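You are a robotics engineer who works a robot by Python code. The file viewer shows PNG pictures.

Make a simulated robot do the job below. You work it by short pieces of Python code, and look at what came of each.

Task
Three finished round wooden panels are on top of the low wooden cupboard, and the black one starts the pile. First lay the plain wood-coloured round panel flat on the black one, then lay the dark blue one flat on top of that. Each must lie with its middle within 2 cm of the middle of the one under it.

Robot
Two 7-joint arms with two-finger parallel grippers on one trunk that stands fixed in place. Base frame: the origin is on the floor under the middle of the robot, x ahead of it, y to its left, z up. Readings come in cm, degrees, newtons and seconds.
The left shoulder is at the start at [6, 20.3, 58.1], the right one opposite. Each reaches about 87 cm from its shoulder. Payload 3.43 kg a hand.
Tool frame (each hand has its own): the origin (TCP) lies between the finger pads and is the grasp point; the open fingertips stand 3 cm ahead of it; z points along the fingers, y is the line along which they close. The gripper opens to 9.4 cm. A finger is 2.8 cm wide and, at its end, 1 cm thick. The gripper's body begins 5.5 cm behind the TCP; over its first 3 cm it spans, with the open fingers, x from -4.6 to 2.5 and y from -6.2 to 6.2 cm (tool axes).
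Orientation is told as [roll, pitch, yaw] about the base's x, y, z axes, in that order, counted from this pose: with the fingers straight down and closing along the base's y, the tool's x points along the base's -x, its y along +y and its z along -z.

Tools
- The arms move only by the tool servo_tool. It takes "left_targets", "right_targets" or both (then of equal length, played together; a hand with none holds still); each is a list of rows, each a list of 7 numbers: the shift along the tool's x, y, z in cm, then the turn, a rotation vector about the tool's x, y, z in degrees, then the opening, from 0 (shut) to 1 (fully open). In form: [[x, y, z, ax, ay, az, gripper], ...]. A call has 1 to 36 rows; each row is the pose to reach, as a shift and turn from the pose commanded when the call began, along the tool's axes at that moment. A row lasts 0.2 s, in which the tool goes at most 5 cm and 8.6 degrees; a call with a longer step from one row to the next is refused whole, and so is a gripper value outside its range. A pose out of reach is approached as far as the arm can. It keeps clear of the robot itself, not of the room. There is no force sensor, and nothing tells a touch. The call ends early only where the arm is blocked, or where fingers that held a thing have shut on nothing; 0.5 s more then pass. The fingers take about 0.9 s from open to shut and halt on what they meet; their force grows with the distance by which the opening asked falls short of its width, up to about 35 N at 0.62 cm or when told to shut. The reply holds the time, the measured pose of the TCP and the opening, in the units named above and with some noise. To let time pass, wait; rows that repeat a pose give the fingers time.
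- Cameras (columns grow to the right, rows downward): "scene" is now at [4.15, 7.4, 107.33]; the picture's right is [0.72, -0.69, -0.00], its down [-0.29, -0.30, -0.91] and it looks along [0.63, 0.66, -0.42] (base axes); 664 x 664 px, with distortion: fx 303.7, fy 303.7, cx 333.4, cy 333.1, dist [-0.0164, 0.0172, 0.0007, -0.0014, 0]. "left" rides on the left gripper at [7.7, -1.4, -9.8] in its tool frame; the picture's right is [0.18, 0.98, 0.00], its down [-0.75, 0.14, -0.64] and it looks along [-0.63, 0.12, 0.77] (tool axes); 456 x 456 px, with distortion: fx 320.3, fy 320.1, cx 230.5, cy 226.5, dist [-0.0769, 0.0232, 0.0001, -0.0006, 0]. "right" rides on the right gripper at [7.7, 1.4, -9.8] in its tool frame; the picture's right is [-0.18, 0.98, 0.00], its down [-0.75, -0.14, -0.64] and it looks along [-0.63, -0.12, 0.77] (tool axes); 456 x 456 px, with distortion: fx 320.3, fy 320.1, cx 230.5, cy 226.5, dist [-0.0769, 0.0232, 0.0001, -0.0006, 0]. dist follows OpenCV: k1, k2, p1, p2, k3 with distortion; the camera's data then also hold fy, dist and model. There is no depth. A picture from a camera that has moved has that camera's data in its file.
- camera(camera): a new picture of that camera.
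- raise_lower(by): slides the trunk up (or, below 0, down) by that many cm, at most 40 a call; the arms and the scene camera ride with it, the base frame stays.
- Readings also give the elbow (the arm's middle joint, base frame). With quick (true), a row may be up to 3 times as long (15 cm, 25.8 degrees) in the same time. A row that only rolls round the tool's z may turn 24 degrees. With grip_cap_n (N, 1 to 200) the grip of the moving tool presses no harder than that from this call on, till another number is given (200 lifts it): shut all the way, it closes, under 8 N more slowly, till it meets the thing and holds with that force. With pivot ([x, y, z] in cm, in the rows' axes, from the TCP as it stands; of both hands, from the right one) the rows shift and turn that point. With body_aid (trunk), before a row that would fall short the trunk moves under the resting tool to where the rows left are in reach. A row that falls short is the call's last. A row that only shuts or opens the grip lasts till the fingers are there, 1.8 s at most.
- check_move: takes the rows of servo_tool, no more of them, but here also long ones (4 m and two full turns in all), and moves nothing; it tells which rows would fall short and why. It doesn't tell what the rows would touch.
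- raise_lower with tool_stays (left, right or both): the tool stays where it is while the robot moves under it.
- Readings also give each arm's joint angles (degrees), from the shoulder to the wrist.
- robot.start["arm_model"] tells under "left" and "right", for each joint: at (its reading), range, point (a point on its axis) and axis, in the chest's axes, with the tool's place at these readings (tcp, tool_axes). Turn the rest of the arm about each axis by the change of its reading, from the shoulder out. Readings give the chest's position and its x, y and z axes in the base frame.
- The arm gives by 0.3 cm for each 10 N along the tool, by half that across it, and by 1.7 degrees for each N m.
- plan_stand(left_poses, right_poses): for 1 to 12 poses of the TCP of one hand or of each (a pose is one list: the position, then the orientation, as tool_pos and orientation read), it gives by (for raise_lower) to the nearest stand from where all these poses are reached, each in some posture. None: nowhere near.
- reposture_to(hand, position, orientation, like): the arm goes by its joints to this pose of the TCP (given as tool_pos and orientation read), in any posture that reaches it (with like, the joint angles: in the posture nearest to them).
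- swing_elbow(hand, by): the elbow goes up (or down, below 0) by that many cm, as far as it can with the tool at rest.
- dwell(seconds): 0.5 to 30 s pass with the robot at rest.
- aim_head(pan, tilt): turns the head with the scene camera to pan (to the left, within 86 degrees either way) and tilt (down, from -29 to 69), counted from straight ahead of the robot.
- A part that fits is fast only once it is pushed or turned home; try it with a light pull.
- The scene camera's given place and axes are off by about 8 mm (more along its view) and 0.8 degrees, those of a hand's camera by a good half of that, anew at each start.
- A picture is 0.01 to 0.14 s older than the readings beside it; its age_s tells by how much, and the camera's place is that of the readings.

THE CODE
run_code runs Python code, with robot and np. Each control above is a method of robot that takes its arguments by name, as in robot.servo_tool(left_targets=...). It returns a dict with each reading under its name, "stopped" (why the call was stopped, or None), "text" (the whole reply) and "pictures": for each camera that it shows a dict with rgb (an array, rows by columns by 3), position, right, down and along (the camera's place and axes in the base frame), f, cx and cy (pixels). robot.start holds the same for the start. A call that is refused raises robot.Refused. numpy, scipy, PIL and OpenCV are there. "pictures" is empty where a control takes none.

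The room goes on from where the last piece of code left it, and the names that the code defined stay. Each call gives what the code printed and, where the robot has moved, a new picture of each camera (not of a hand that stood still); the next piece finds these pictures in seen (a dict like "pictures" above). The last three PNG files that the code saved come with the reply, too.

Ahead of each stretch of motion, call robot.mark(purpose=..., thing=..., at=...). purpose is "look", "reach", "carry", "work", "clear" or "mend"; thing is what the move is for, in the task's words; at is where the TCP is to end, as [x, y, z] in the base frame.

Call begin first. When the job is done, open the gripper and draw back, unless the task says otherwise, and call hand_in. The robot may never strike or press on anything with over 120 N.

Request:
begin()

```text
The code runs in /workdir/runs/start0.
time: 0.0
left_tool_pos: [15.16, 47.35, 85.53]
left_orientation: [0.0, 0.1, -0.1]
left_gripper_width: 9.37
left_joint angles: [69.6, -24.9, 9.0, 78.0, -6.2, 109.0, -63.7]
left_elbow: [2.67, 21.47, 92.23]
right_tool_pos: [42.38, -20.39, 85.67]
right_orientation: [0.0, 0.1, -0.1]
right_gripper_width: 9.39
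right_joint angles: [-7.7, 12.4, 22.6, 61.8, -24.4, 115.2, 21.5]
right_elbow: [16.29, -28.92, 89.79]
trunk travel left (down, up): [-13.6, 11.4]
chest position: [0.08, 0.01, 58.11]
chest axes: [[1.0, 0.0, -0.0013], [0.0, 1.0, -0.0003], [0.0013, 0.0003, 1.0]]
head pan, tilt: [46.4, 24.8]
at 0 s; pictures: scene, right, left
```

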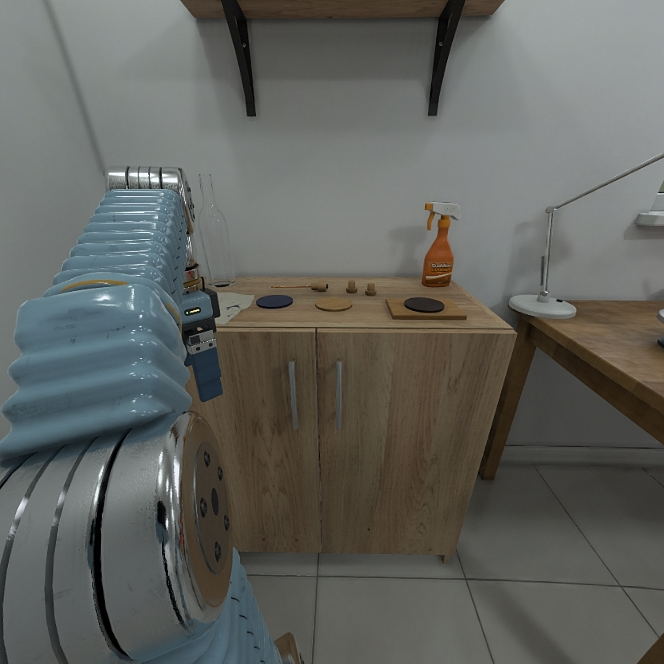

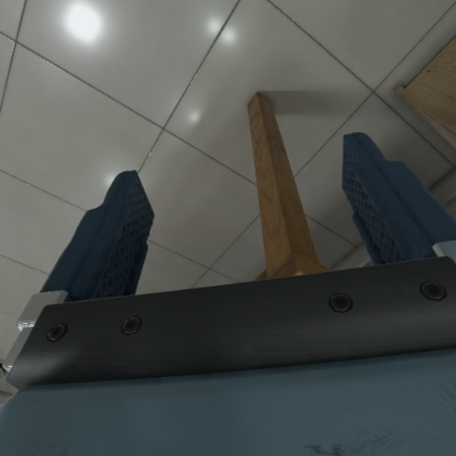

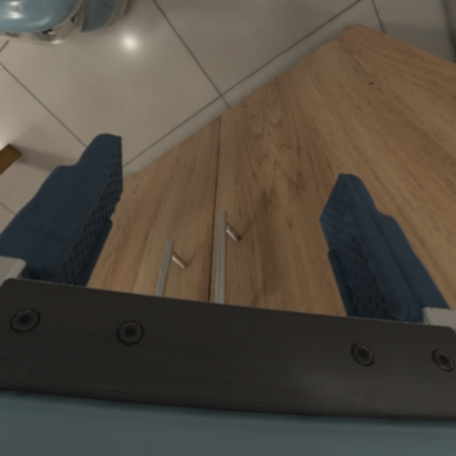

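```python
import cv2, json
from PIL import Image
s=robot.start
print(s.keys())
for k,p in s['pictures'].items():
    print(k,{a:b for a,b in p.items() if a!='rgb'})
print(json.dumps(s['arm_model'],default=str))
im=s['pictures']['scene']['rgb']
def crop(im,x0,y0,x1,y1,sc,name):
    c=cv2.resize(np.ascontiguousarray(im[y0:y1,x0:x1]),None,fx=sc,fy=sc,interpolation=cv2.INTER_CUBIC)
    Image.fromarray(c).save(name)
crop(im,180,170,540,370,4,'c1.png')
crop(im,240,270,480,340,6,'c2.png')
```

```text
dict_keys(['stopped', 'text', 'time', 'left_tool_pos', 'left_orientation', 'left_gripper_width', 'left_joint angles', 'left_elbow', 'right_tool_pos', 'right_orientation', 'right_gripper_width', 'right_joint angles', 'right_elbow', 'trunk travel left (down, up)', 'chest position', 'chest axes', 'head pan, tilt', 'pictures', 'arm_model'])
scene {'position': array([  4.15,   7.4 , 107.33]), 'right': array([ 7.240e-01, -6.898e-01, -7.000e-04]), 'down': array([-0.2908, -0.3043, -0.9071]), 'along': array([ 0.6255,  0.6569, -0.4209]), 'f': 303.7, 'cx': 333.4, 'cy': 333.1, 'fy': 303.7, 'dist': array([-0.0164,  0.0172,  0.0007, -0.0014,  0.    ]), 'model': 'radial', 'age_s': 0.043}
right {'position': array([ 34.74, -18.89,  95.44]), 'right': array([0.1851, 0.9827, 0.001 ]), 'down': array([ 0.7546, -0.1427,  0.6405]), 'along': array([ 0.6295, -0.1179, -0.768 ]), 'f': 320.3, 'cx': 230.5, 'cy': 226.5, 'fy': 320.1, 'dist': array([-0.0769,  0.0232,  0.0001, -0.0006,  0.    ]), 'model': 'radial', 'age_s': 0.033}
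left {'position': array([ 7.45, 46.06, 95.26]), 'right': array([-1.832e-01,  9.830e-01, -9.000e-04]), 'down': array([0.7546, 0.1412, 0.6408]), 'along': array([ 0.6301,  0.1167, -0.7677]), 'f': 320.3, 'cx': 230.5, 'cy': 226.5, 'fy': 320.1, 'dist': array([-0.0769,  0.0232,  0.0001, -0.0006,  0.    ]), 'model': 'radial', 'age_s': 0.022}
{"left": {"at": [69.58, -24.94, 9.02, 77.97, -6.2, 109.0, -63.74], "range": [[-129.0, 129.0], [-84.0, 118.0], [-147.0, 147.0], [2.0, 147.0], [-164.0, 164.0], [-115.0, 115.0], [-172.0, 172.0]], "point": [[5.95, 14.72, -15.09], [5.93, 20.26, 0.12], [4.4, 19.64, 10.28], [2.51, 21.4, 34.45], [5.87, 29.11, 41.18], [14.88, 47.37, 48.21], [14.89, 47.37, 41.21]], "axis": [[-0.0012, 0.3426, 0.9395], [-0.937, 0.3278, -0.1207], [0.1484, 0.0606, -0.9871], [-0.8759, 0.4715, -0.1027], [-0.4182, -0.8478, -0.326], [-0.8968, 0.4425, -0.0006], [-0.0007, -0.0002, 1.0]], "slides": [false, false, false, false, false, false, false], "tcp": [14.9, 47.37, 27.71], "tool_axes": [[-1.0, 0.0002, -0.0007], [0.0002, 1.0, 0.0002], [0.0007, 0.0002, -1.0]]}, "right": {"at": [-7.7, 12.44, 22.65, 61.76, -24.38, 115.17, 21.47], "range": [[-129.0, 129.0], [-84.0, 118.0], [-147.0, 147.0], [2.0, 147.0], [-164.0, 164.0], [-115.0, 115.0], [-172.0, 172.0]], "point": [[5.95, -14.75, -15.1], [5.93, -20.3, 0.11], [8.11, -23.47, 9.66], [16.29, -28.9, 31.89], [24.05, -27.48, 39.22], [42.19, -20.37, 48.42], [42.2, -20.36, 41.42]], "axis": [[0.0012, 0.3432, -0.9393], [-0.1345, 0.9308, 0.3399], [0.2124, -0.308, 0.9274], [-0.4968, 0.7832, 0.3739], [0.8418, 0.3301, 0.4271], [-0.3654, 0.9309, 0.0007], [0.0016, 0.0013, -1.0]], "slides": [false, false, false, false, false, false, false], "tcp": [42.22, -20.34, 27.92], "tool_axes": [[-1.0, 0.0006, -0.0016], [0.0006, 1.0, 0.0013], [0.0016, 0.0013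, -1.0]]}}
at 0 s; pictures: c1.png, c2.png
```

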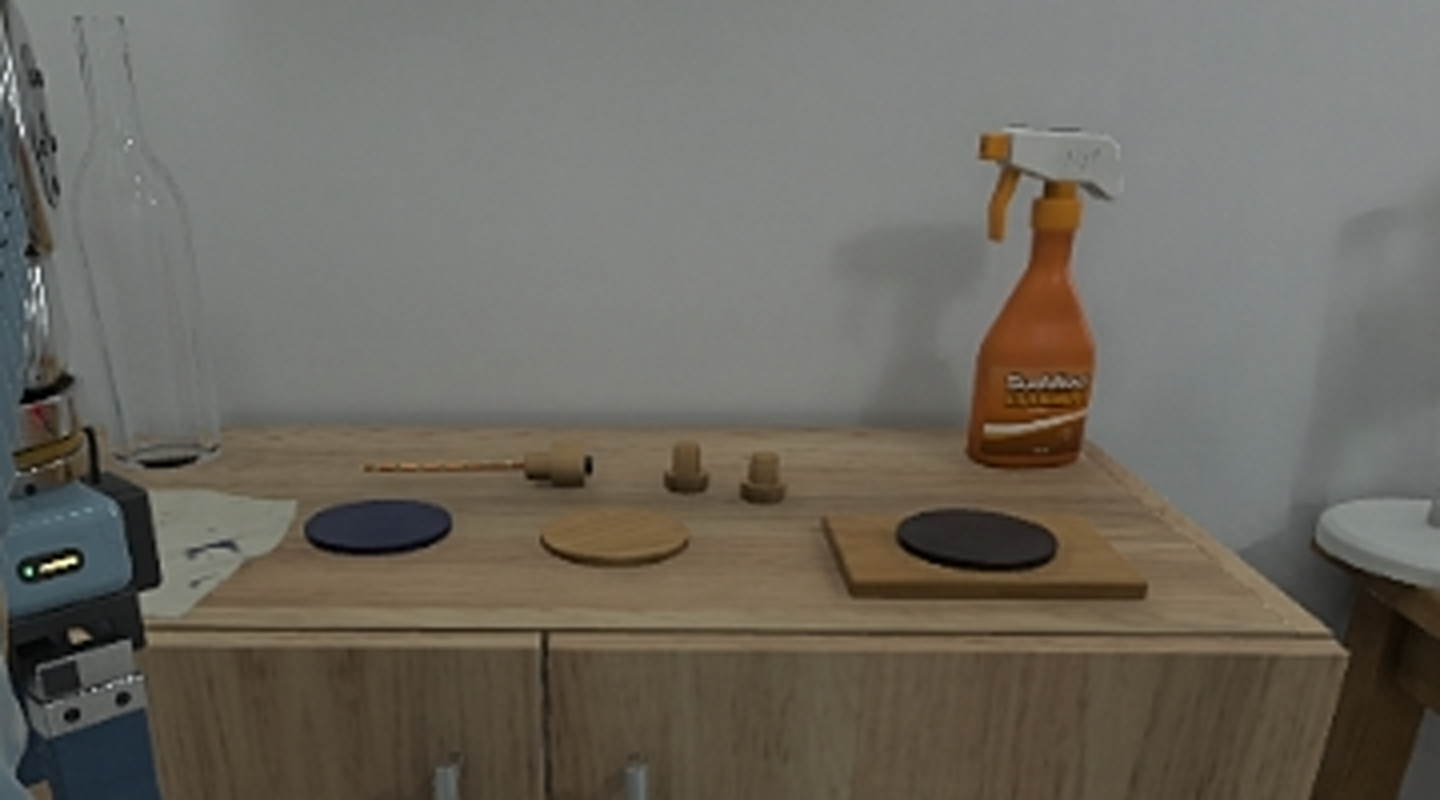

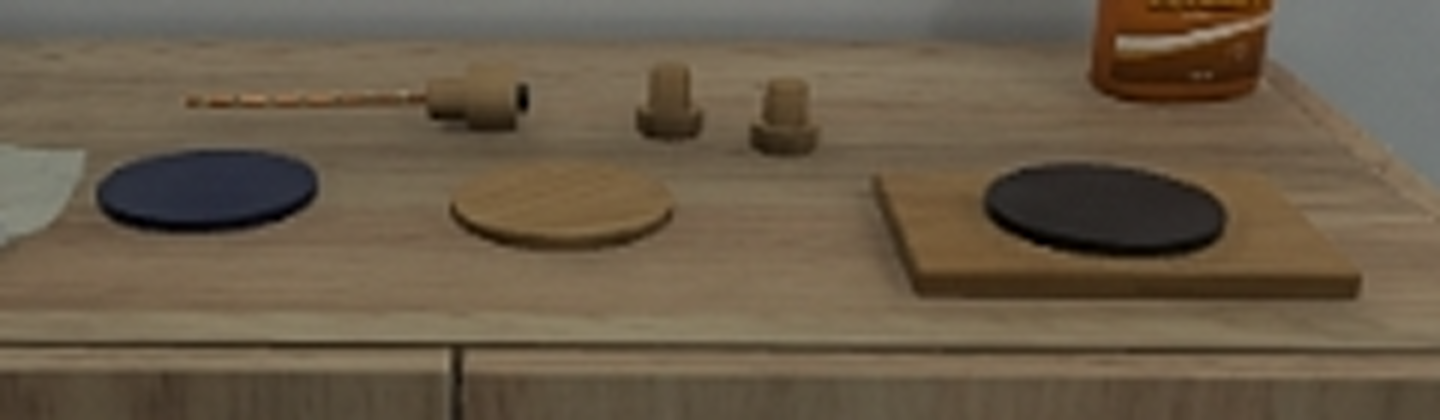

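```python
def Kof(p): return np.array([[p['f'],0,p['cx']],[0,p.get('fy',p['f']),p['cy']],[0,0,1]])
def Rof(p): return np.array([p['right'],p['down'],p['along']]).T
def ray(p,u,v):
    n=cv2.undistortPoints(np.array([[[u,v]]],float),Kof(p),np.array(p['dist'],float))[0,0]
    d=Rof(p)@np.array([n[0],n[1],1]); return np.array(p['position'],float),d/np.linalg.norm(d)
def onz(p,u,v,z):
    o,d=ray(p,u,v); return o+d*(z-o[2])/d[2]
def proj(p,P):
    P=np.atleast_2d(np.array(P,float)); c=(P-p['position'])@Rof(p)
    return cv2.projectPoints(c,np.zeros(3),np.zeros(3),Kof(p),np.array(p['dist'],float))[0][:,0]
def tri(*rs):
    A=np.zeros((3,3));b=np.zeros(3)
    for o,d in rs:
        M=np.eye(3)-np.outer(d,d);A+=M;b+=M@o
    X=np.linalg.solve(A,b)
    return X,[np.linalg.norm(np.cross(X-o,d)) for o,d in rs]
np.set_printoptions(precision=2,suppress=True)
S=s['pictures']['scene'];L=s['pictures']['left'];Rr=s['pictures']['right']
print('foot',onz(S,444,562,0), onz(Rr,396,90,0), tri(ray(S,444,562),ray(Rr,396,90)))
print('gap bottom',tri(ray(S,321,553),ray(L,221,117)))
print('left handle bottom',tri(ray(S,296,430),ray(L,222,211)))
print('right handle bottom',tri(ray(S,339,431),ray(L,168,241)))
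for z in (70,74,76,78,80,82):
    print(z,'corner',onz(S,516,332,z),'gap',onz(S,316.3,331,z))
    for n,(a,b) in dict(blue=((256.2,302),(293,301)),plain=((315,304),(352.3,304)),black=((404,303.7),(444.3,305.5))).items():
        A=onz(S,*a,z);B=onz(S,*b,z);print('  ',n,(A+B)/2,np.linalg.norm(A-B))
crop(S['rgb'],260,320,540,600,4,'c1.png')
crop(L['rgb'],0,0,456,456,2,'c2.png')
crop(Rr['rgb'],0,0,456,456,2,'c3.png')
```

```text
foot [69.24 24.31 -0.  ] [70.73 23.84  0.  ] (array([71.7 , 25.09, -3.44]), [np.float64(0.37922541266813287), np.float64(0.379225412668134)])
gap bottom (array([39.39, 49.37,  9.89]), [np.float64(0.4167182767660447), np.float64(0.41671827676603446)])
left handle bottom (array([33.26, 49.67, 60.77]), [np.float64(0.03006051327202792), np.float64(0.03006051327203978)])
right handle bottom (array([39.63, 42.85, 61.12]), [np.float64(0.14314501285152229), np.float64(0.14314501285150188)])
70 corner [99.28 28.91 70.  ] gap [56.98 70.23 70.  ]
   blue [ 63.16 101.44  70.  ] 13.71940629494796
   plain [77.26 84.03 70.  ] 13.734060283174093
   black [100.84  60.68  70.  ] 14.453627832896075
74 corner [89.09 26.61 74.  ] gap [51.32 63.5  74.  ]
   blue [56.83 91.36 74.  ] 12.249338650163814
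   plain [69.42 75.82 74.  ] 12.262422428025516
   black [90.48 54.97 74.  ] 12.904886570330182
76 corner [83.99 25.45 76.  ] gap [48.49 60.14 76.  ]
   blue [53.67 86.32 76.  ] 11.51430482777175
   plain [65.51 71.71 76.  ] 11.526603500451237
   black [85.3  52.12 76.  ] 12.130515939047248
78 corner [78.89 24.3  78.  ] gap [45.66 56.77 78.  ]
   blue [50.51 81.28 78.  ] 10.779271005379673
   plain [61.59 67.61 78.  ] 10.790784572876953
   black [80.12 49.27 78.  ] 11.35614530776431
80 corner [73.8  23.15 80.  ] gap [42.83 53.4  80.  ]
   blue [47.35 76.25 80.  ] 10.04423718298762
   plain [57.67 63.5  80.  ] 10.054965645302644
   black [74.94 46.41 80.  ] 10.581774676481361
82 corner [68.7 22.  82. ] gap [40.   50.04 82.  ]
   blue [44.19 71.21 82.  ] 9.309203360595557
   plain [53.76 59.39 82.  ] 9.319146717728366
   black [69.76 43.56 82.  ] 9.807404045198428
at 0 s; pictures: c1.png, c2.png, c3.png
```

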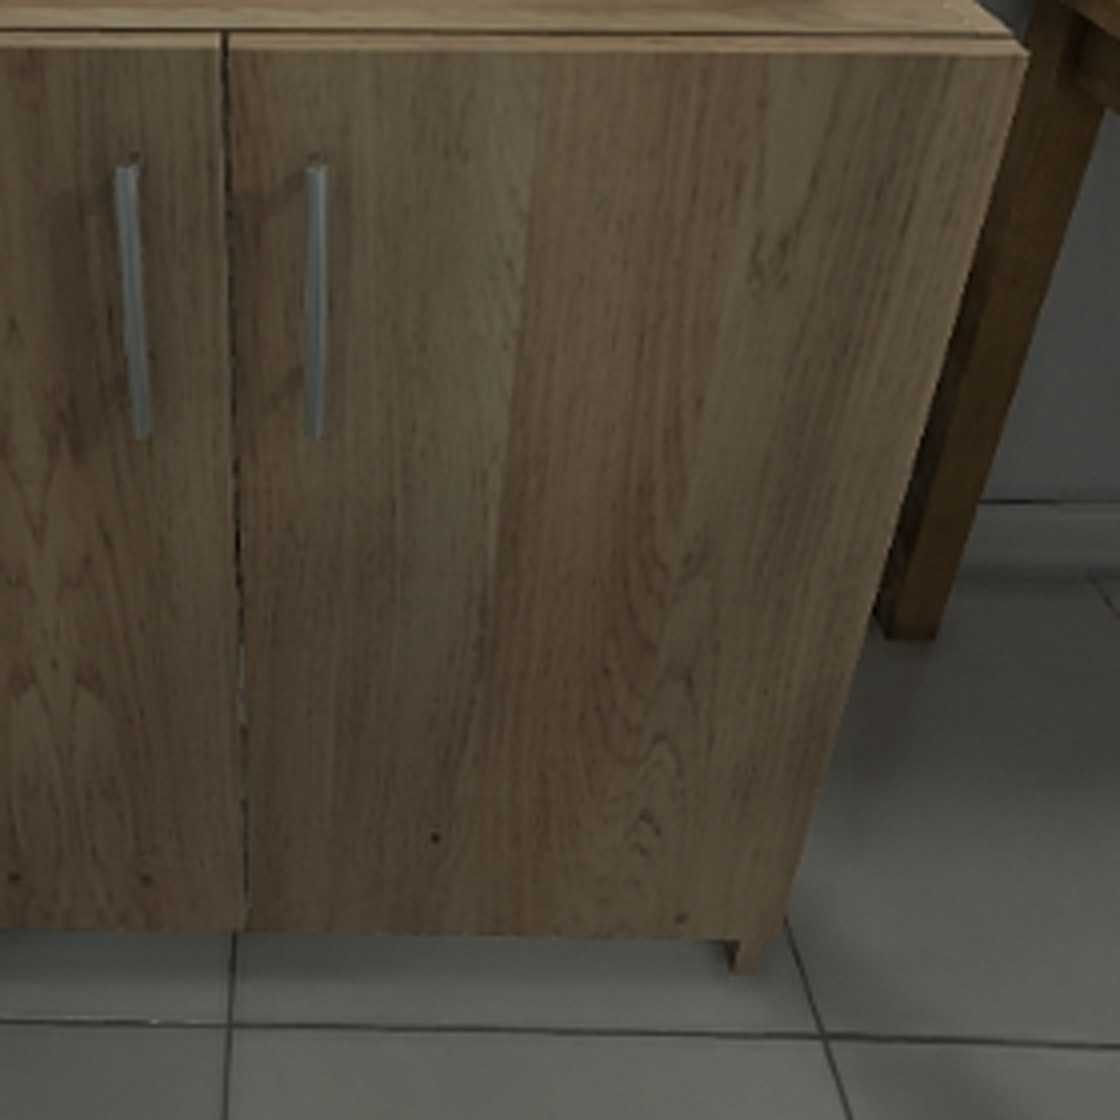

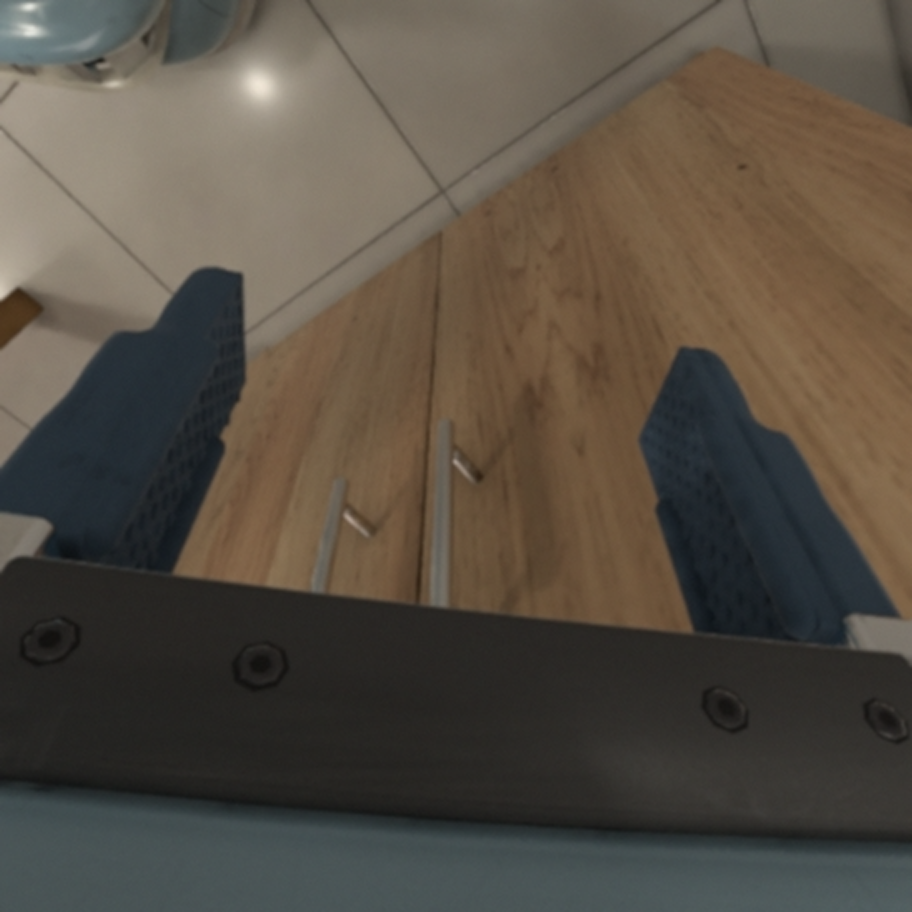

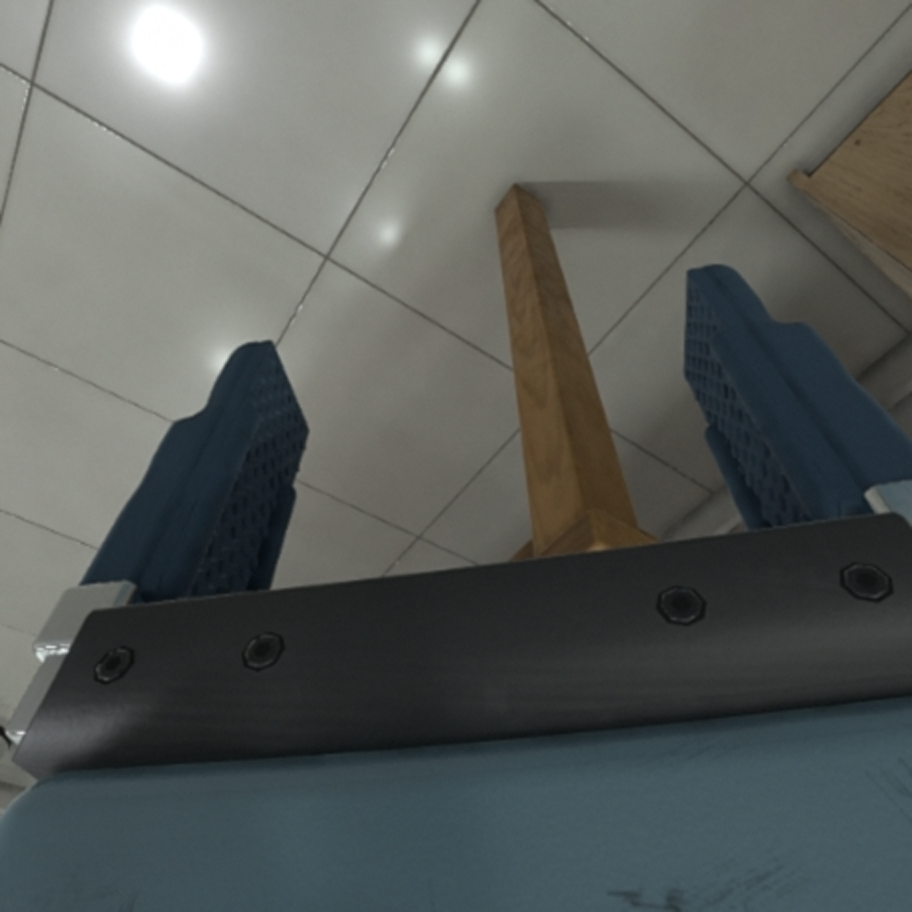

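```python
from scipy.spatial.transform import Rotation as Ro
def avg(cam,n=8):
    ps=[robot.camera(camera=cam)['pictures'][cam] for i in range(n)]
    p=dict(ps[0]); p['rgbf']=np.mean([q['rgb'].astype(float) for q in ps],0); p['rgb']=p['rgbf'].round().astype(np.uint8)
    for k in ('position','right','down','along'): p[k]=np.mean([q[k] for q in ps],0)
    return p
S0=avg('scene');L0=avg('left',4);R0p=avg('right',4)
print(S0['position'],S0['along'])
crop(S0['rgb'],245,285,365,320,12,'c1.png')
crop(S0['rgb'],375,285,480,330,12,'c2.png')
for n,P in dict(plain=(52,57.3,86.3),blue=(42.6,68.7,86.3),black=(64,40.5,89)).items():
    az=np.degrees(np.arctan2(P[1]-20.3,P[0]-6))
    for t in (0,10,20,30,40):
        r=robot.plan_stand(left_poses=[list(P)+[0,-t,az]])
        print(n,round(az),t,r['text'][:200])
```

```text
[  4.15   7.4  107.33] [ 0.63  0.66 -0.42]
plain 39 0 by: None
plain 39 10 by: None
plain 39 20 by: None
plain 39 30 by: 10.0
plain 39 40 by: 10.0
blue 53 0 by: None
blue 53 10 by: None
blue 53 20 by: None
blue 53 30 by: 10.0
blue 53 40 by: 10.0
black 19 0 by: None
black 19 10 by: None
black 19 20 by: None
black 19 30 by: None
black 19 40 by: 10.0
at 0 s; pictures: scene, c1.png, c2.png
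```

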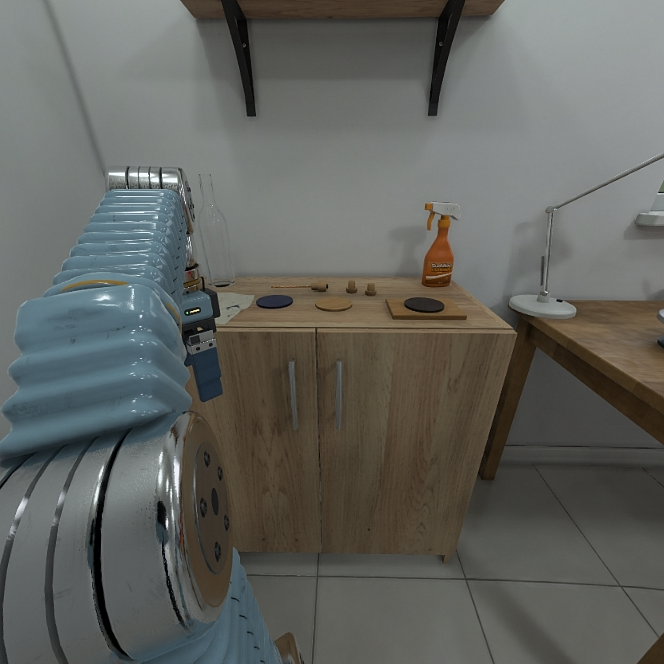

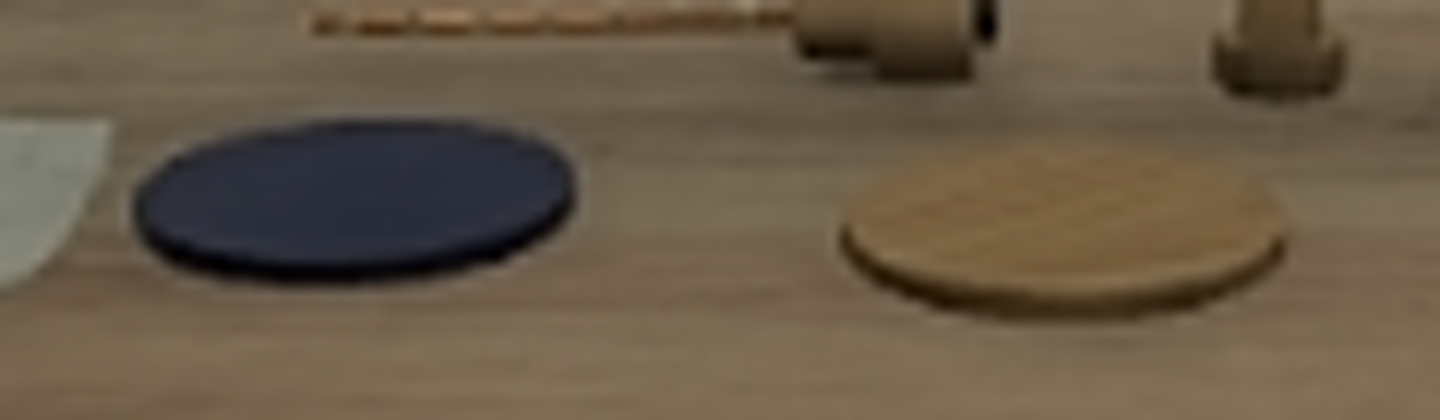

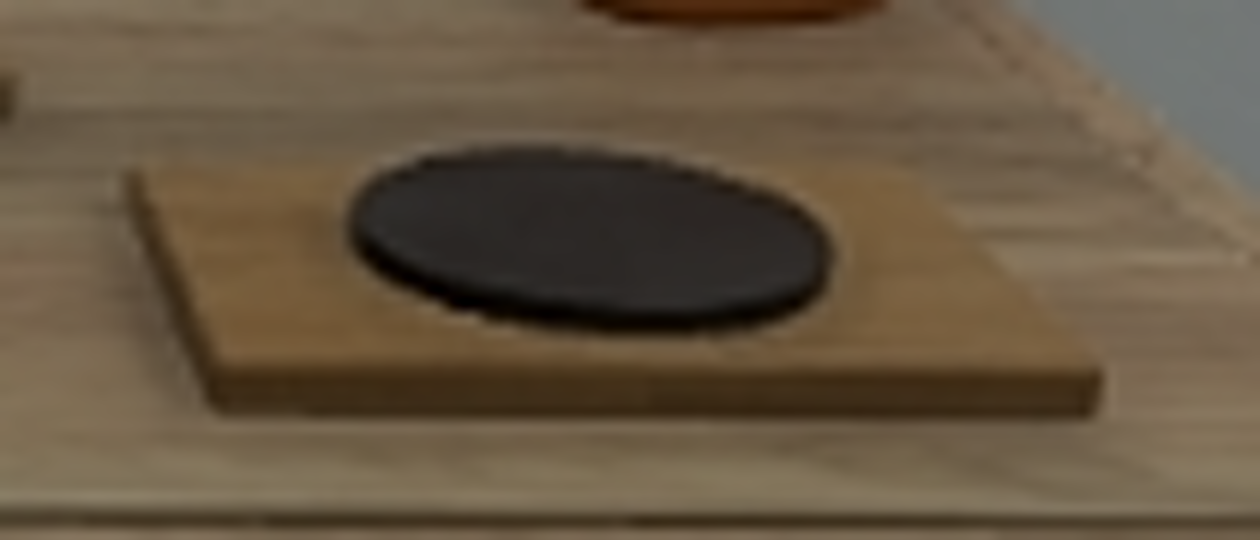

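```python
robot.mark(purpose="reach",thing="plain wood-coloured round panel",at=[15.2,47.4,96.7])
r=robot.raise_lower(by=11.2)
print(r['text'])
S1=avg('scene');L1=avg('left',4)
print(S1['position'],S1['along'])
crop(S1['rgb'],200,280,530,400,4,'c1.png')
```

```text
time: 1.9
left_tool_pos: [15.09, 47.29, 96.68]
left_orientation: [0.0, 0.2, -0.1]
left_gripper_width: 9.37
left_joint angles: [69.5, -25.0, 9.0, 78.2, -6.2, 108.9, -63.7]
left_elbow: [2.37, 21.39, 103.49]
right_tool_pos: [42.53, -20.43, 96.88]
right_orientation: [0.0, 0.1, -0.1]
right_gripper_width: 9.39
right_joint angles: [-7.9, 12.4, 22.3, 61.9, -24.3, 115.1, 21.4]
right_elbow: [16.44, -28.62, 101.07]
trunk travel left (down, up): [-24.8, 0.2]
chest position: [0.06, -0.05, 69.27]
chest axes: [[1.0, 0.0, -0.0013], [0.0, 1.0, -0.0003], [0.0013, 0.0003, 1.0]]
head pan, tilt: [46.4, 24.8]
[  4.17   7.41 118.54] [ 0.63  0.66 -0.42]
at 2 s; pictures: scene, right, left, c1.png
```

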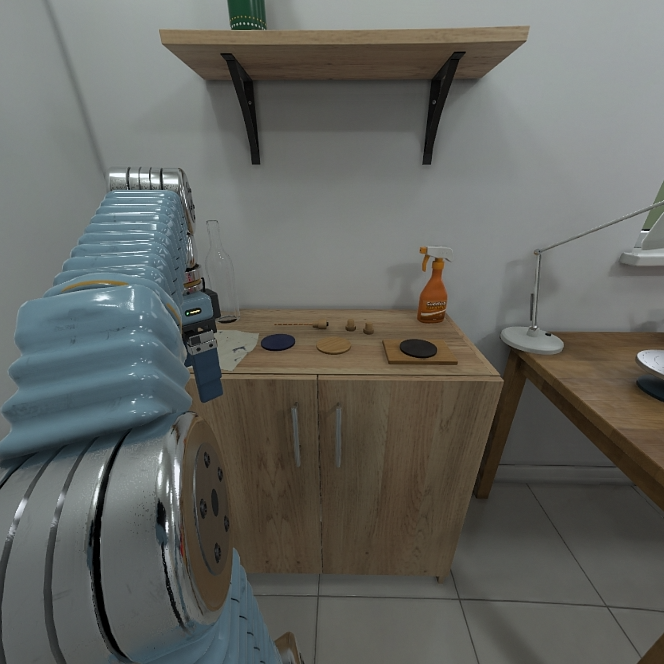

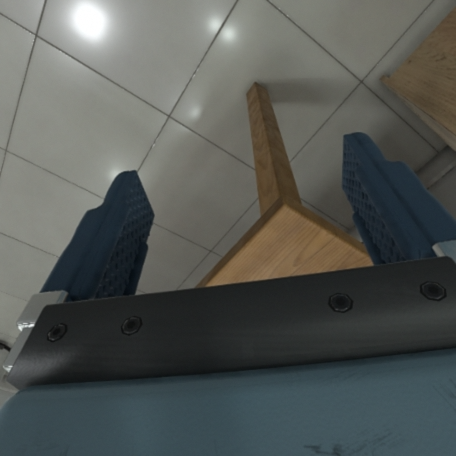

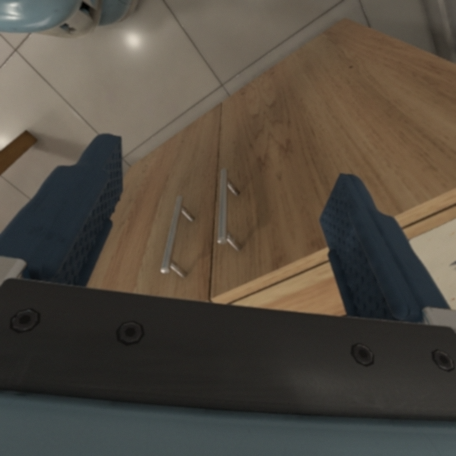

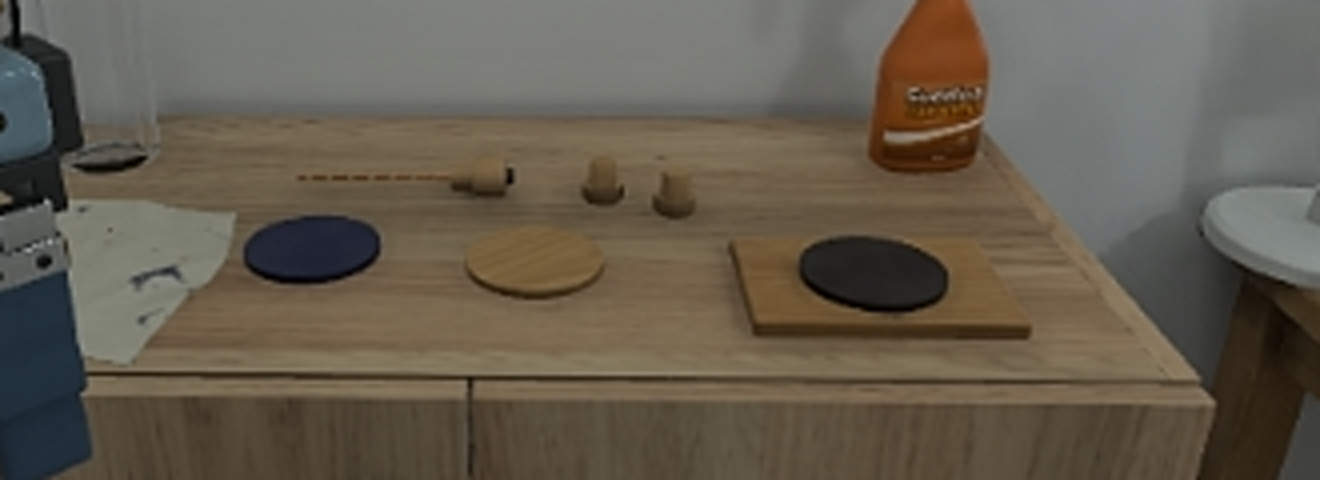

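```python
from scipy.optimize import least_squares
from scipy.ndimage import map_coordinates
from scipy.spatial import ConvexHull
def circ(c,r,n=120):
    a=np.linspace(0,2*np.pi,n,endpoint=False); return np.c_[c[0]+r*np.cos(a),c[1]+r*np.sin(a),np.full(n,c[2])]
def sil(p,q):
    x,y,z,r,t=q
    P=proj(p,np.r_[circ((x,y,z),r),circ((x,y,z-t),r)])
    return P[ConvexHull(P).vertices]
def sdist(poly,pts):
    A=poly;B=np.roll(poly,-1,0);e=B-A;e=e/np.linalg.norm(e,axis=1)[:,None];n=np.c_[e[:,1],-e[:,0]]
    return ((pts[:,None]-A[None])*n[None]).sum(2).max(1)
def samp(p,pts):
    im=p.get('rgbf',p['rgb'].astype(float))
    return np.stack([map_coordinates(im[...,k],[pts[...,1],pts[...,0]],order=3) for k in range(3)],-1)
def edges(p,q,w=2.5):
    P=sil(p,q);T=np.roll(P,-1,0)-np.roll(P,1,0);T/=np.linalg.norm(T,axis=1)[:,None];N=np.c_[T[:,1],-T[:,0]]
    ss=np.arange(-w,w+.01,.1)
    C=samp(p,P[:,None]+ss[None,:,None]*N[:,None])
    g=np.linalg.norm(C[:,6:]-C[:,:-6],axis=2);i=g.argmax(1)
    return P+ss[i+3][:,None]*N,g.max(1)
def draw(p,box,sc,name,curves=(),dots=()):
    x0,y0,x1,y1=box
    c=cv2.resize(np.ascontiguousarray(p['rgb'][y0:y1,x0:x1]),None,fx=sc,fy=sc,interpolation=cv2.INTER_CUBIC)
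    f=lambda P:((np.array(P)-[x0,y0]+.5)*sc-.5).round().astype(np.int32)
    for cu in curves: cv2.polylines(c,[f(cu)],True,(0,255,0),1,cv2.LINE_AA)
    for d in dots:
        for a in f(d): cv2.circle(c,tuple(int(v) for v in a),2,(255,0,0),-1)
    Image.fromarray(c).save(name)
init=dict(blue=((274.3,301),(277.8,341.3)),plain=((333.4,303.3),(333.4,344.3)),black=((424,303.7),(418,347.6)))
Q={};E={}
for n,(a,b) in init.items():
    X,e=tri(ray(S0,*a),ray(S1,*b)); print(n,X,e)
    q=np.r_[X,4.6*(107.33-X[2])/25.3*(1.05 if n=='black' else 1),.55]
    for it in range(3):
        ed=[edges(p,q,1.8)[0] for p in (S0,S1)]
        res=least_squares(lambda q:np.r_[sdist(sil(S0,q),ed[0]),sdist(sil(S1,q),ed[1])],q,loss='soft_l1',f_scale=.2)
        q=res.x
    print(n,q,np.std(res.fun));Q[n]=q;E[n]=ed
draw(S1,(255,325,445,370),8,'c1.png',[sil(S1,q) for q in Q.values()],[e[1] for e in E.values()])
crop(L1['rgb'],140,150,340,320,6,'c2.png')
crop(S1['rgb'],280,365,360,475,10,'c3.png')
```

```text
blue [43.17 69.72 82.74] [np.float64(0.00797197059565989), np.float64(0.007971970595650652)]
blue [42.9  69.35 83.2   4.43  0.63] 0.11474497144216733
plain [52.61 58.28 82.74] [np.float64(0.000484144832258688), np.float64(0.0004841448322462887)]
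plain [52.16 57.91 83.49  4.3   0.98] 0.7684072004523091
black [63.87 40.38 84.47] [np.float64(0.028568584565991945), np.float64(0.028568584565997784)]
black [64.55 40.86 84.36  4.42  0.65] 0.1289152263133735
at 2 s; pictures: c1.png, c2.png, c3.png
```

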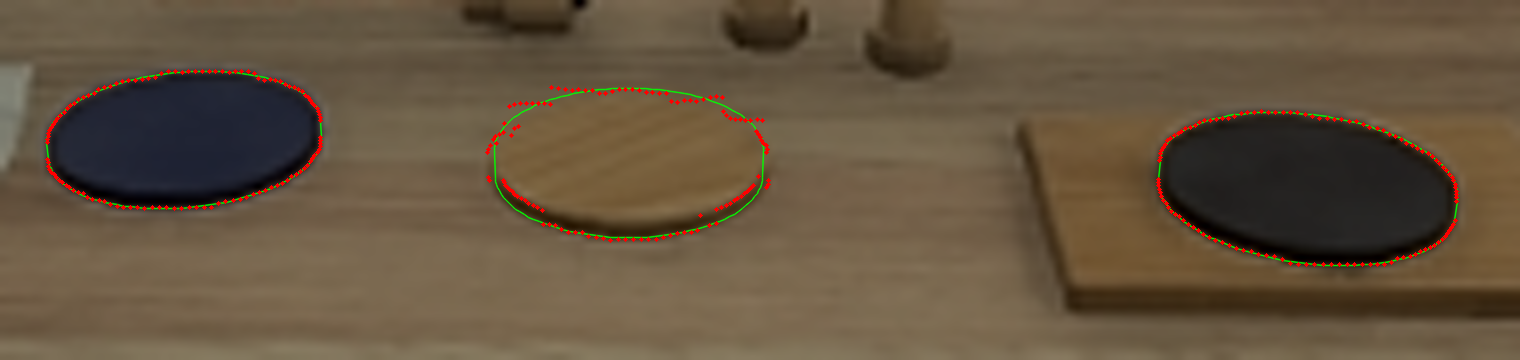

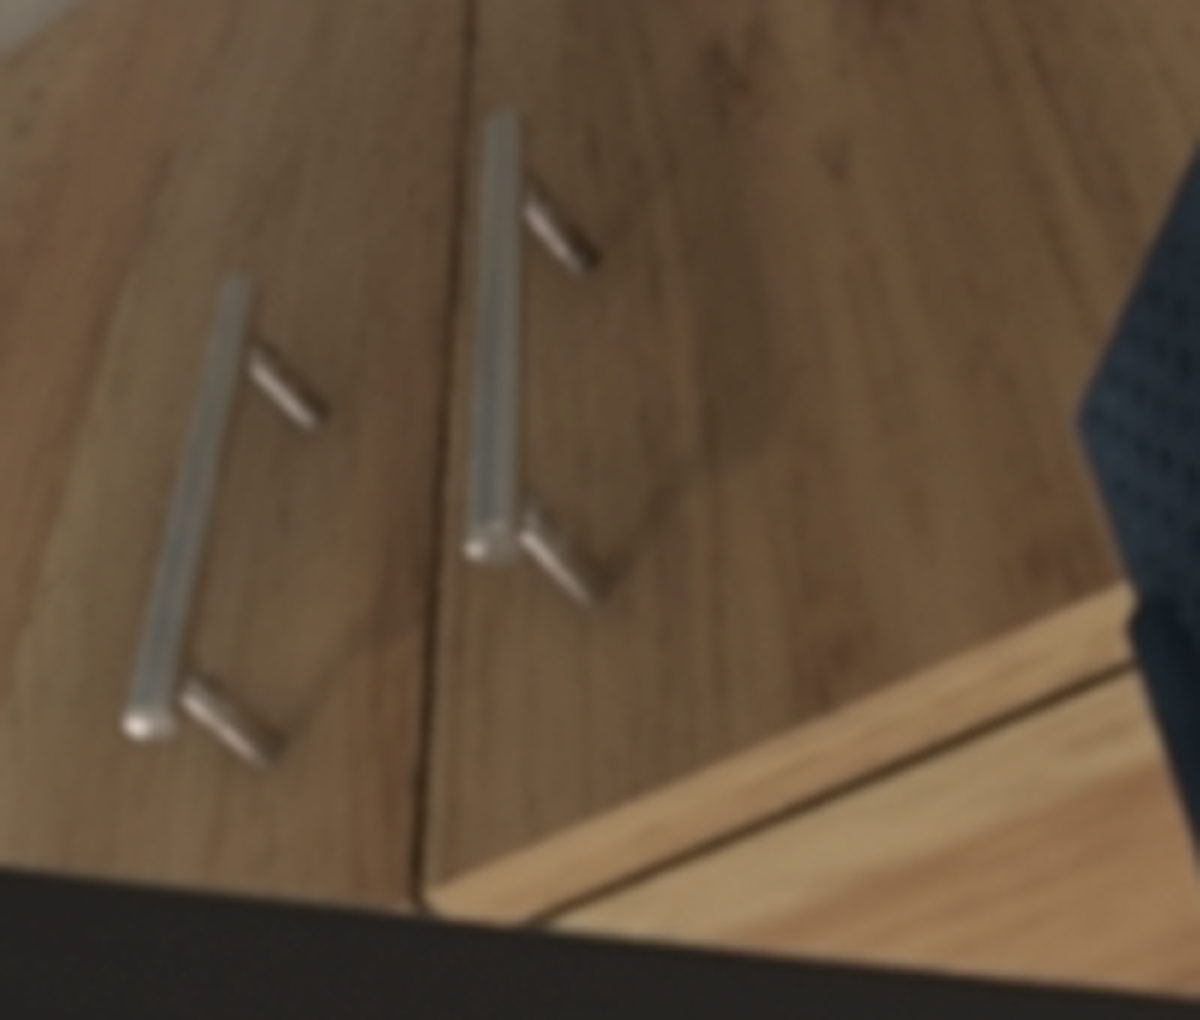

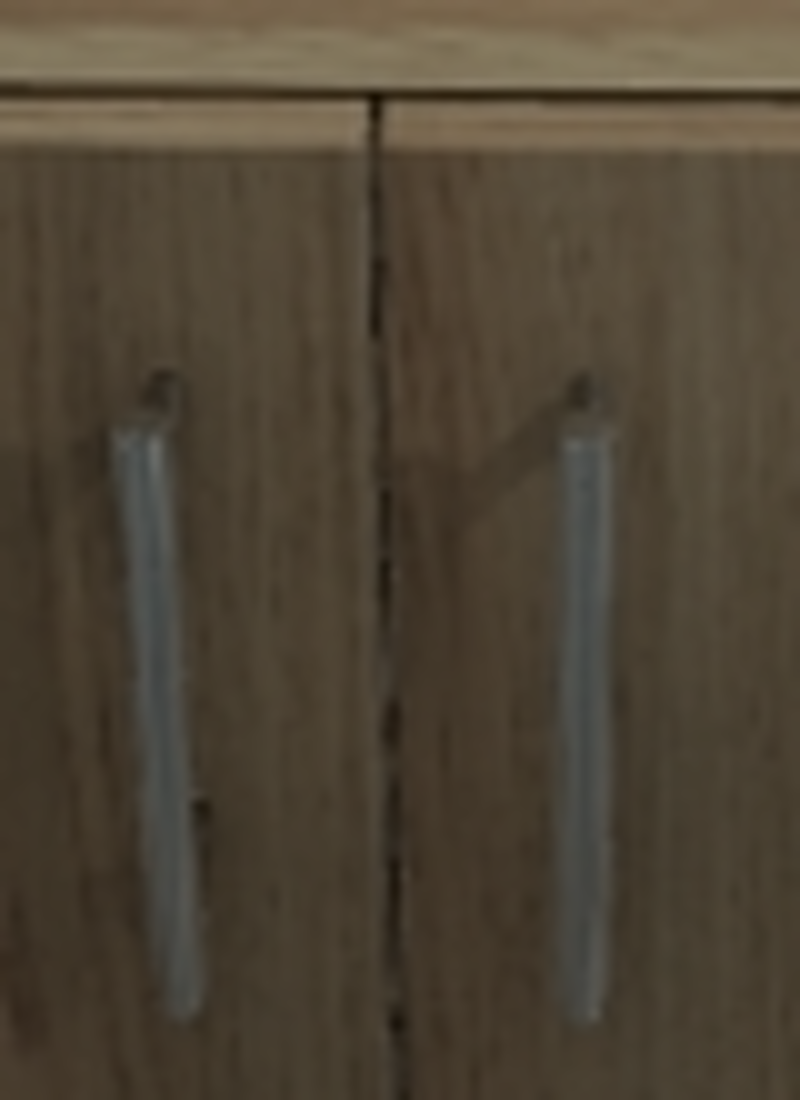

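```python
def gam(p,g=.6):
    q=dict(p); q['rgb']=(255*(p.get('rgbf',p['rgb'].astype(float))/255)**g).astype(np.uint8); return q
R00=np.diag([-1.,1,-1])
def Rt(rpy): return Ro.from_euler('xyz',rpy,degrees=True).as_matrix()@R00
def pose(r): return np.array(r['left_tool_pos'],float),Rt(r['left_orientation'])
P1,R1=pose(r)
def fing(sg,w=9.37): return np.array([[1.4,sg*w/2,-3],[1.4,sg*w/2,3],[-1.4,sg*w/2,3],[-1.4,sg*w/2,-3]])
cv=[proj(L1,P1+fing(sg)@R1.T) for sg in (-1,1)]
print(cv)
draw(gam(L1),(20,115,170,295),6,'c1.png',cv)
draw(gam(L1),(300,155,450,335),6,'c2.png',cv)
cv2_=[proj(S1,P1+fing(sg)@R1.T) for sg in (-1,1)]
draw(gam(S1),(160,270,260,420),8,'c3.png',cv2_)
rr=robot.camera(camera='left');print(rr['text']);print(rr.keys())
```

```text
[array([[ 70.04, 220.62],
       [125.12, 131.49],
       [126.02, 186.39],
       [ 81.42, 284.62]]), array([[381.81, 264.1 ],
       [334.64, 167.9 ],
       [313.59, 215.35],
       [345.  , 315.56]])]
taken
dict_keys(['stopped', 'text', 'taken', 'pictures'])
at 2 s; pictures: c1.png, c2.png, c3.png
```

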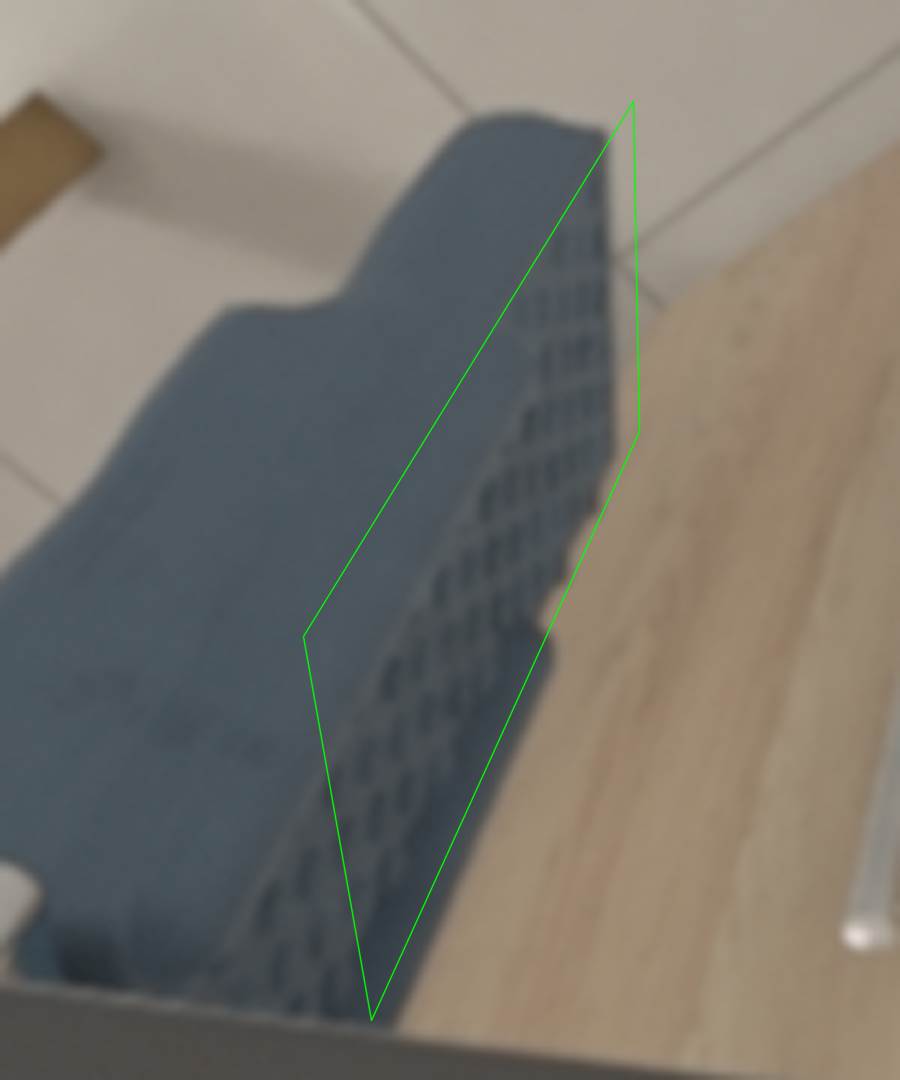

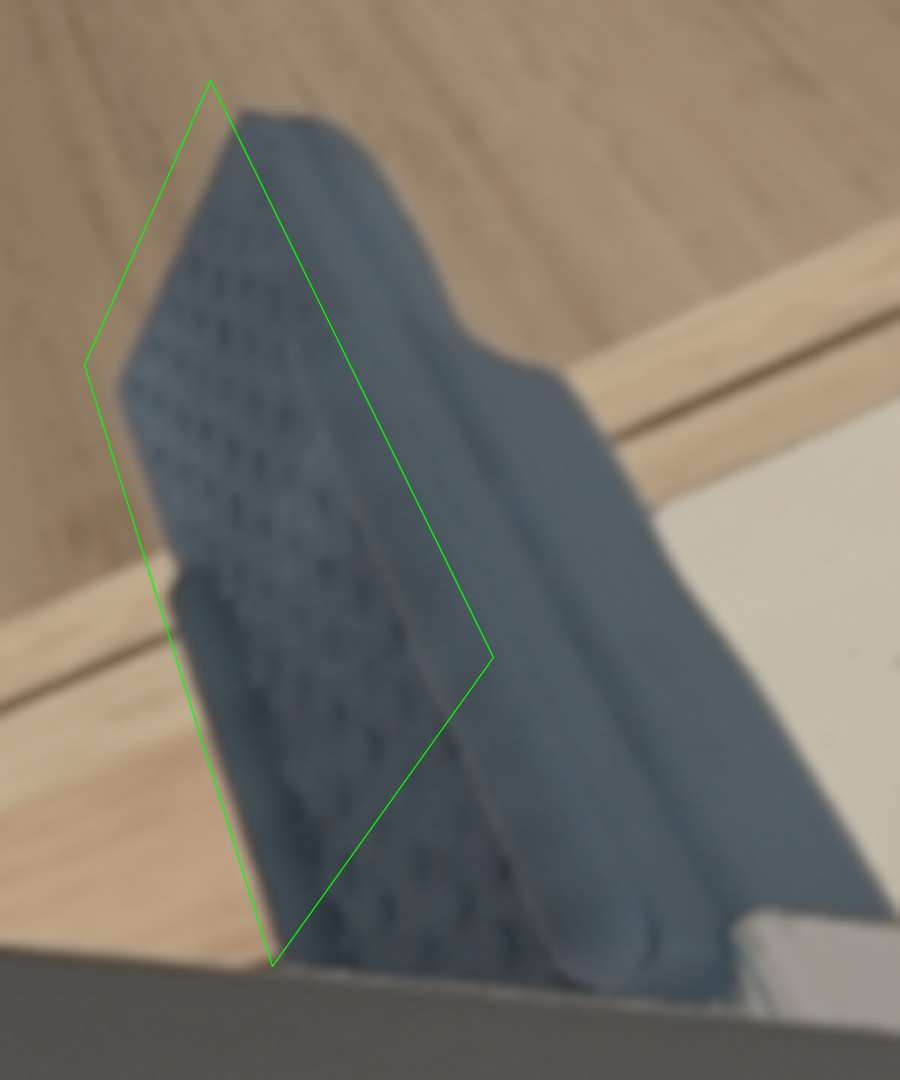

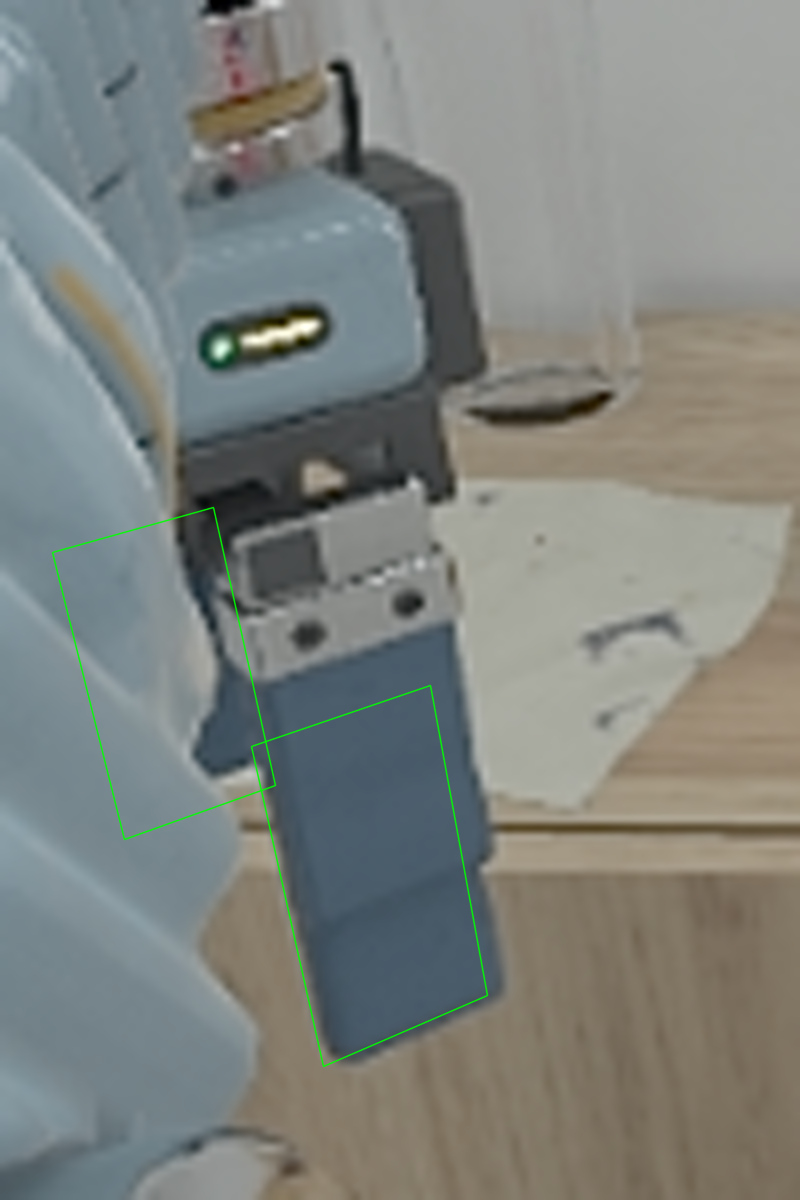

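```python
from scipy.spatial.transform import Slerp
from scipy.interpolate import PchipInterpolator
TIP=np.array([1.4,0,3.0])
cmdP=np.array([15.12,47.32,96.7]);cmdR=Rt([0,0.15,-0.1])
def tcp_of(tip,rpy): return np.array(tip,float)-Rt(rpy)@TIP
def row(P,R,g): return [float(v) for v in np.r_[cmdR.T@(P-cmdP),Ro.from_matrix(cmdR.T@R).as_rotvec(degrees=True),g]]
def fw(yaw): return np.array([np.cos(np.radians(yaw)),np.sin(np.radians(yaw)),0])
for T in (28,32,35):
    W=[((44,52,89.5),39),((52.3,58,85),39),((52.3,58,82.7),39),((52.3,58,87.5),39),((64.5,40.9,87.5),20),((64.5,40.9,84.5),20),((64.5,40.9,88.5),20),((42.9,69.3,87),53),((42.9,69.3,82.7),53)]
    c=robot.check_move(left_targets=[row(tcp_of(t,[0,-T,y]),Rt([0,-T,y]),1) for t,y in W])
    print(T,c['text'])
am=s['arm_model']['left']
def fk(q):
    R=np.eye(3);t=np.zeros(3);pts=[]
    for i in range(7):
        p=np.array(am['point'][i]);a=np.array(am['axis'][i]);a=a/np.linalg.norm(a)
        pts.append(R@p+t)
        Ri=Ro.from_rotvec(a*np.radians(q[i]-am['at'][i])).as_matrix()
        t=R@(p-Ri@p)+t;R=R@Ri
    return R@np.array(am['tcp'])+t,R@np.array(am['tool_axes']).T,np.array(pts)
q=list(am['at'])
for e in (2,10,20,30,40):
    q[3]=e;pts=fk(q)[2];print(e,np.linalg.norm(pts[5]-pts[1]))
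for T in (28,32,35):
    for t,y in W: print(T,t,round(np.linalg.norm(tcp_of(t,[0,-T,y])-20.5*Rt([0,-T,y])[:,2]-[6,20.3,69.4]),1),end=' | ')
    print()
```

```text
28 every row is in reach
32 every row is in reach
35 every row is in reach
2 66.11960408256348
10 66.38820007143244
20 66.26982460392847
30 65.64789585853528
40 64.52717016459509
28 (44, 52, 89.5) 57.4 | 28 (52.3, 58, 85) 62.1 | 28 (52.3, 58, 82.7) 60.8 | 28 (52.3, 58, 87.5) 63.7 | 28 (64.5, 40.9, 87.5) 65.5 | 28 (64.5, 40.9, 84.5) 63.7 | 28 (64.5, 40.9, 88.5) 66.1 | 28 (42.9, 69.3, 87) 64.6 | 28 (42.9, 69.3, 82.7) 62.1 | 
32 (44, 52, 89.5) 55.9 | 32 (52.3, 58, 85) 60.5 | 32 (52.3, 58, 82.7) 59.2 | 32 (52.3, 58, 87.5) 62.0 | 32 (64.5, 40.9, 87.5) 63.9 | 32 (64.5, 40.9, 84.5) 62.1 | 32 (64.5, 40.9, 88.5) 64.5 | 32 (42.9, 69.3, 87) 63.0 | 32 (42.9, 69.3, 82.7) 60.5 | 
35 (44, 52, 89.5) 54.7 | 35 (52.3, 58, 85) 59.3 | 35 (52.3, 58, 82.7) 57.9 | 35 (52.3, 58, 87.5) 60.8 | 35 (64.5, 40.9, 87.5) 62.6 | 35 (64.5, 40.9, 84.5) 60.9 | 35 (64.5, 40.9, 88.5) 63.3 | 35 (42.9, 69.3, 87) 61.8 | 35 (42.9, 69.3, 82.7) 59.3 |
at 2 s; pictures: scene
```

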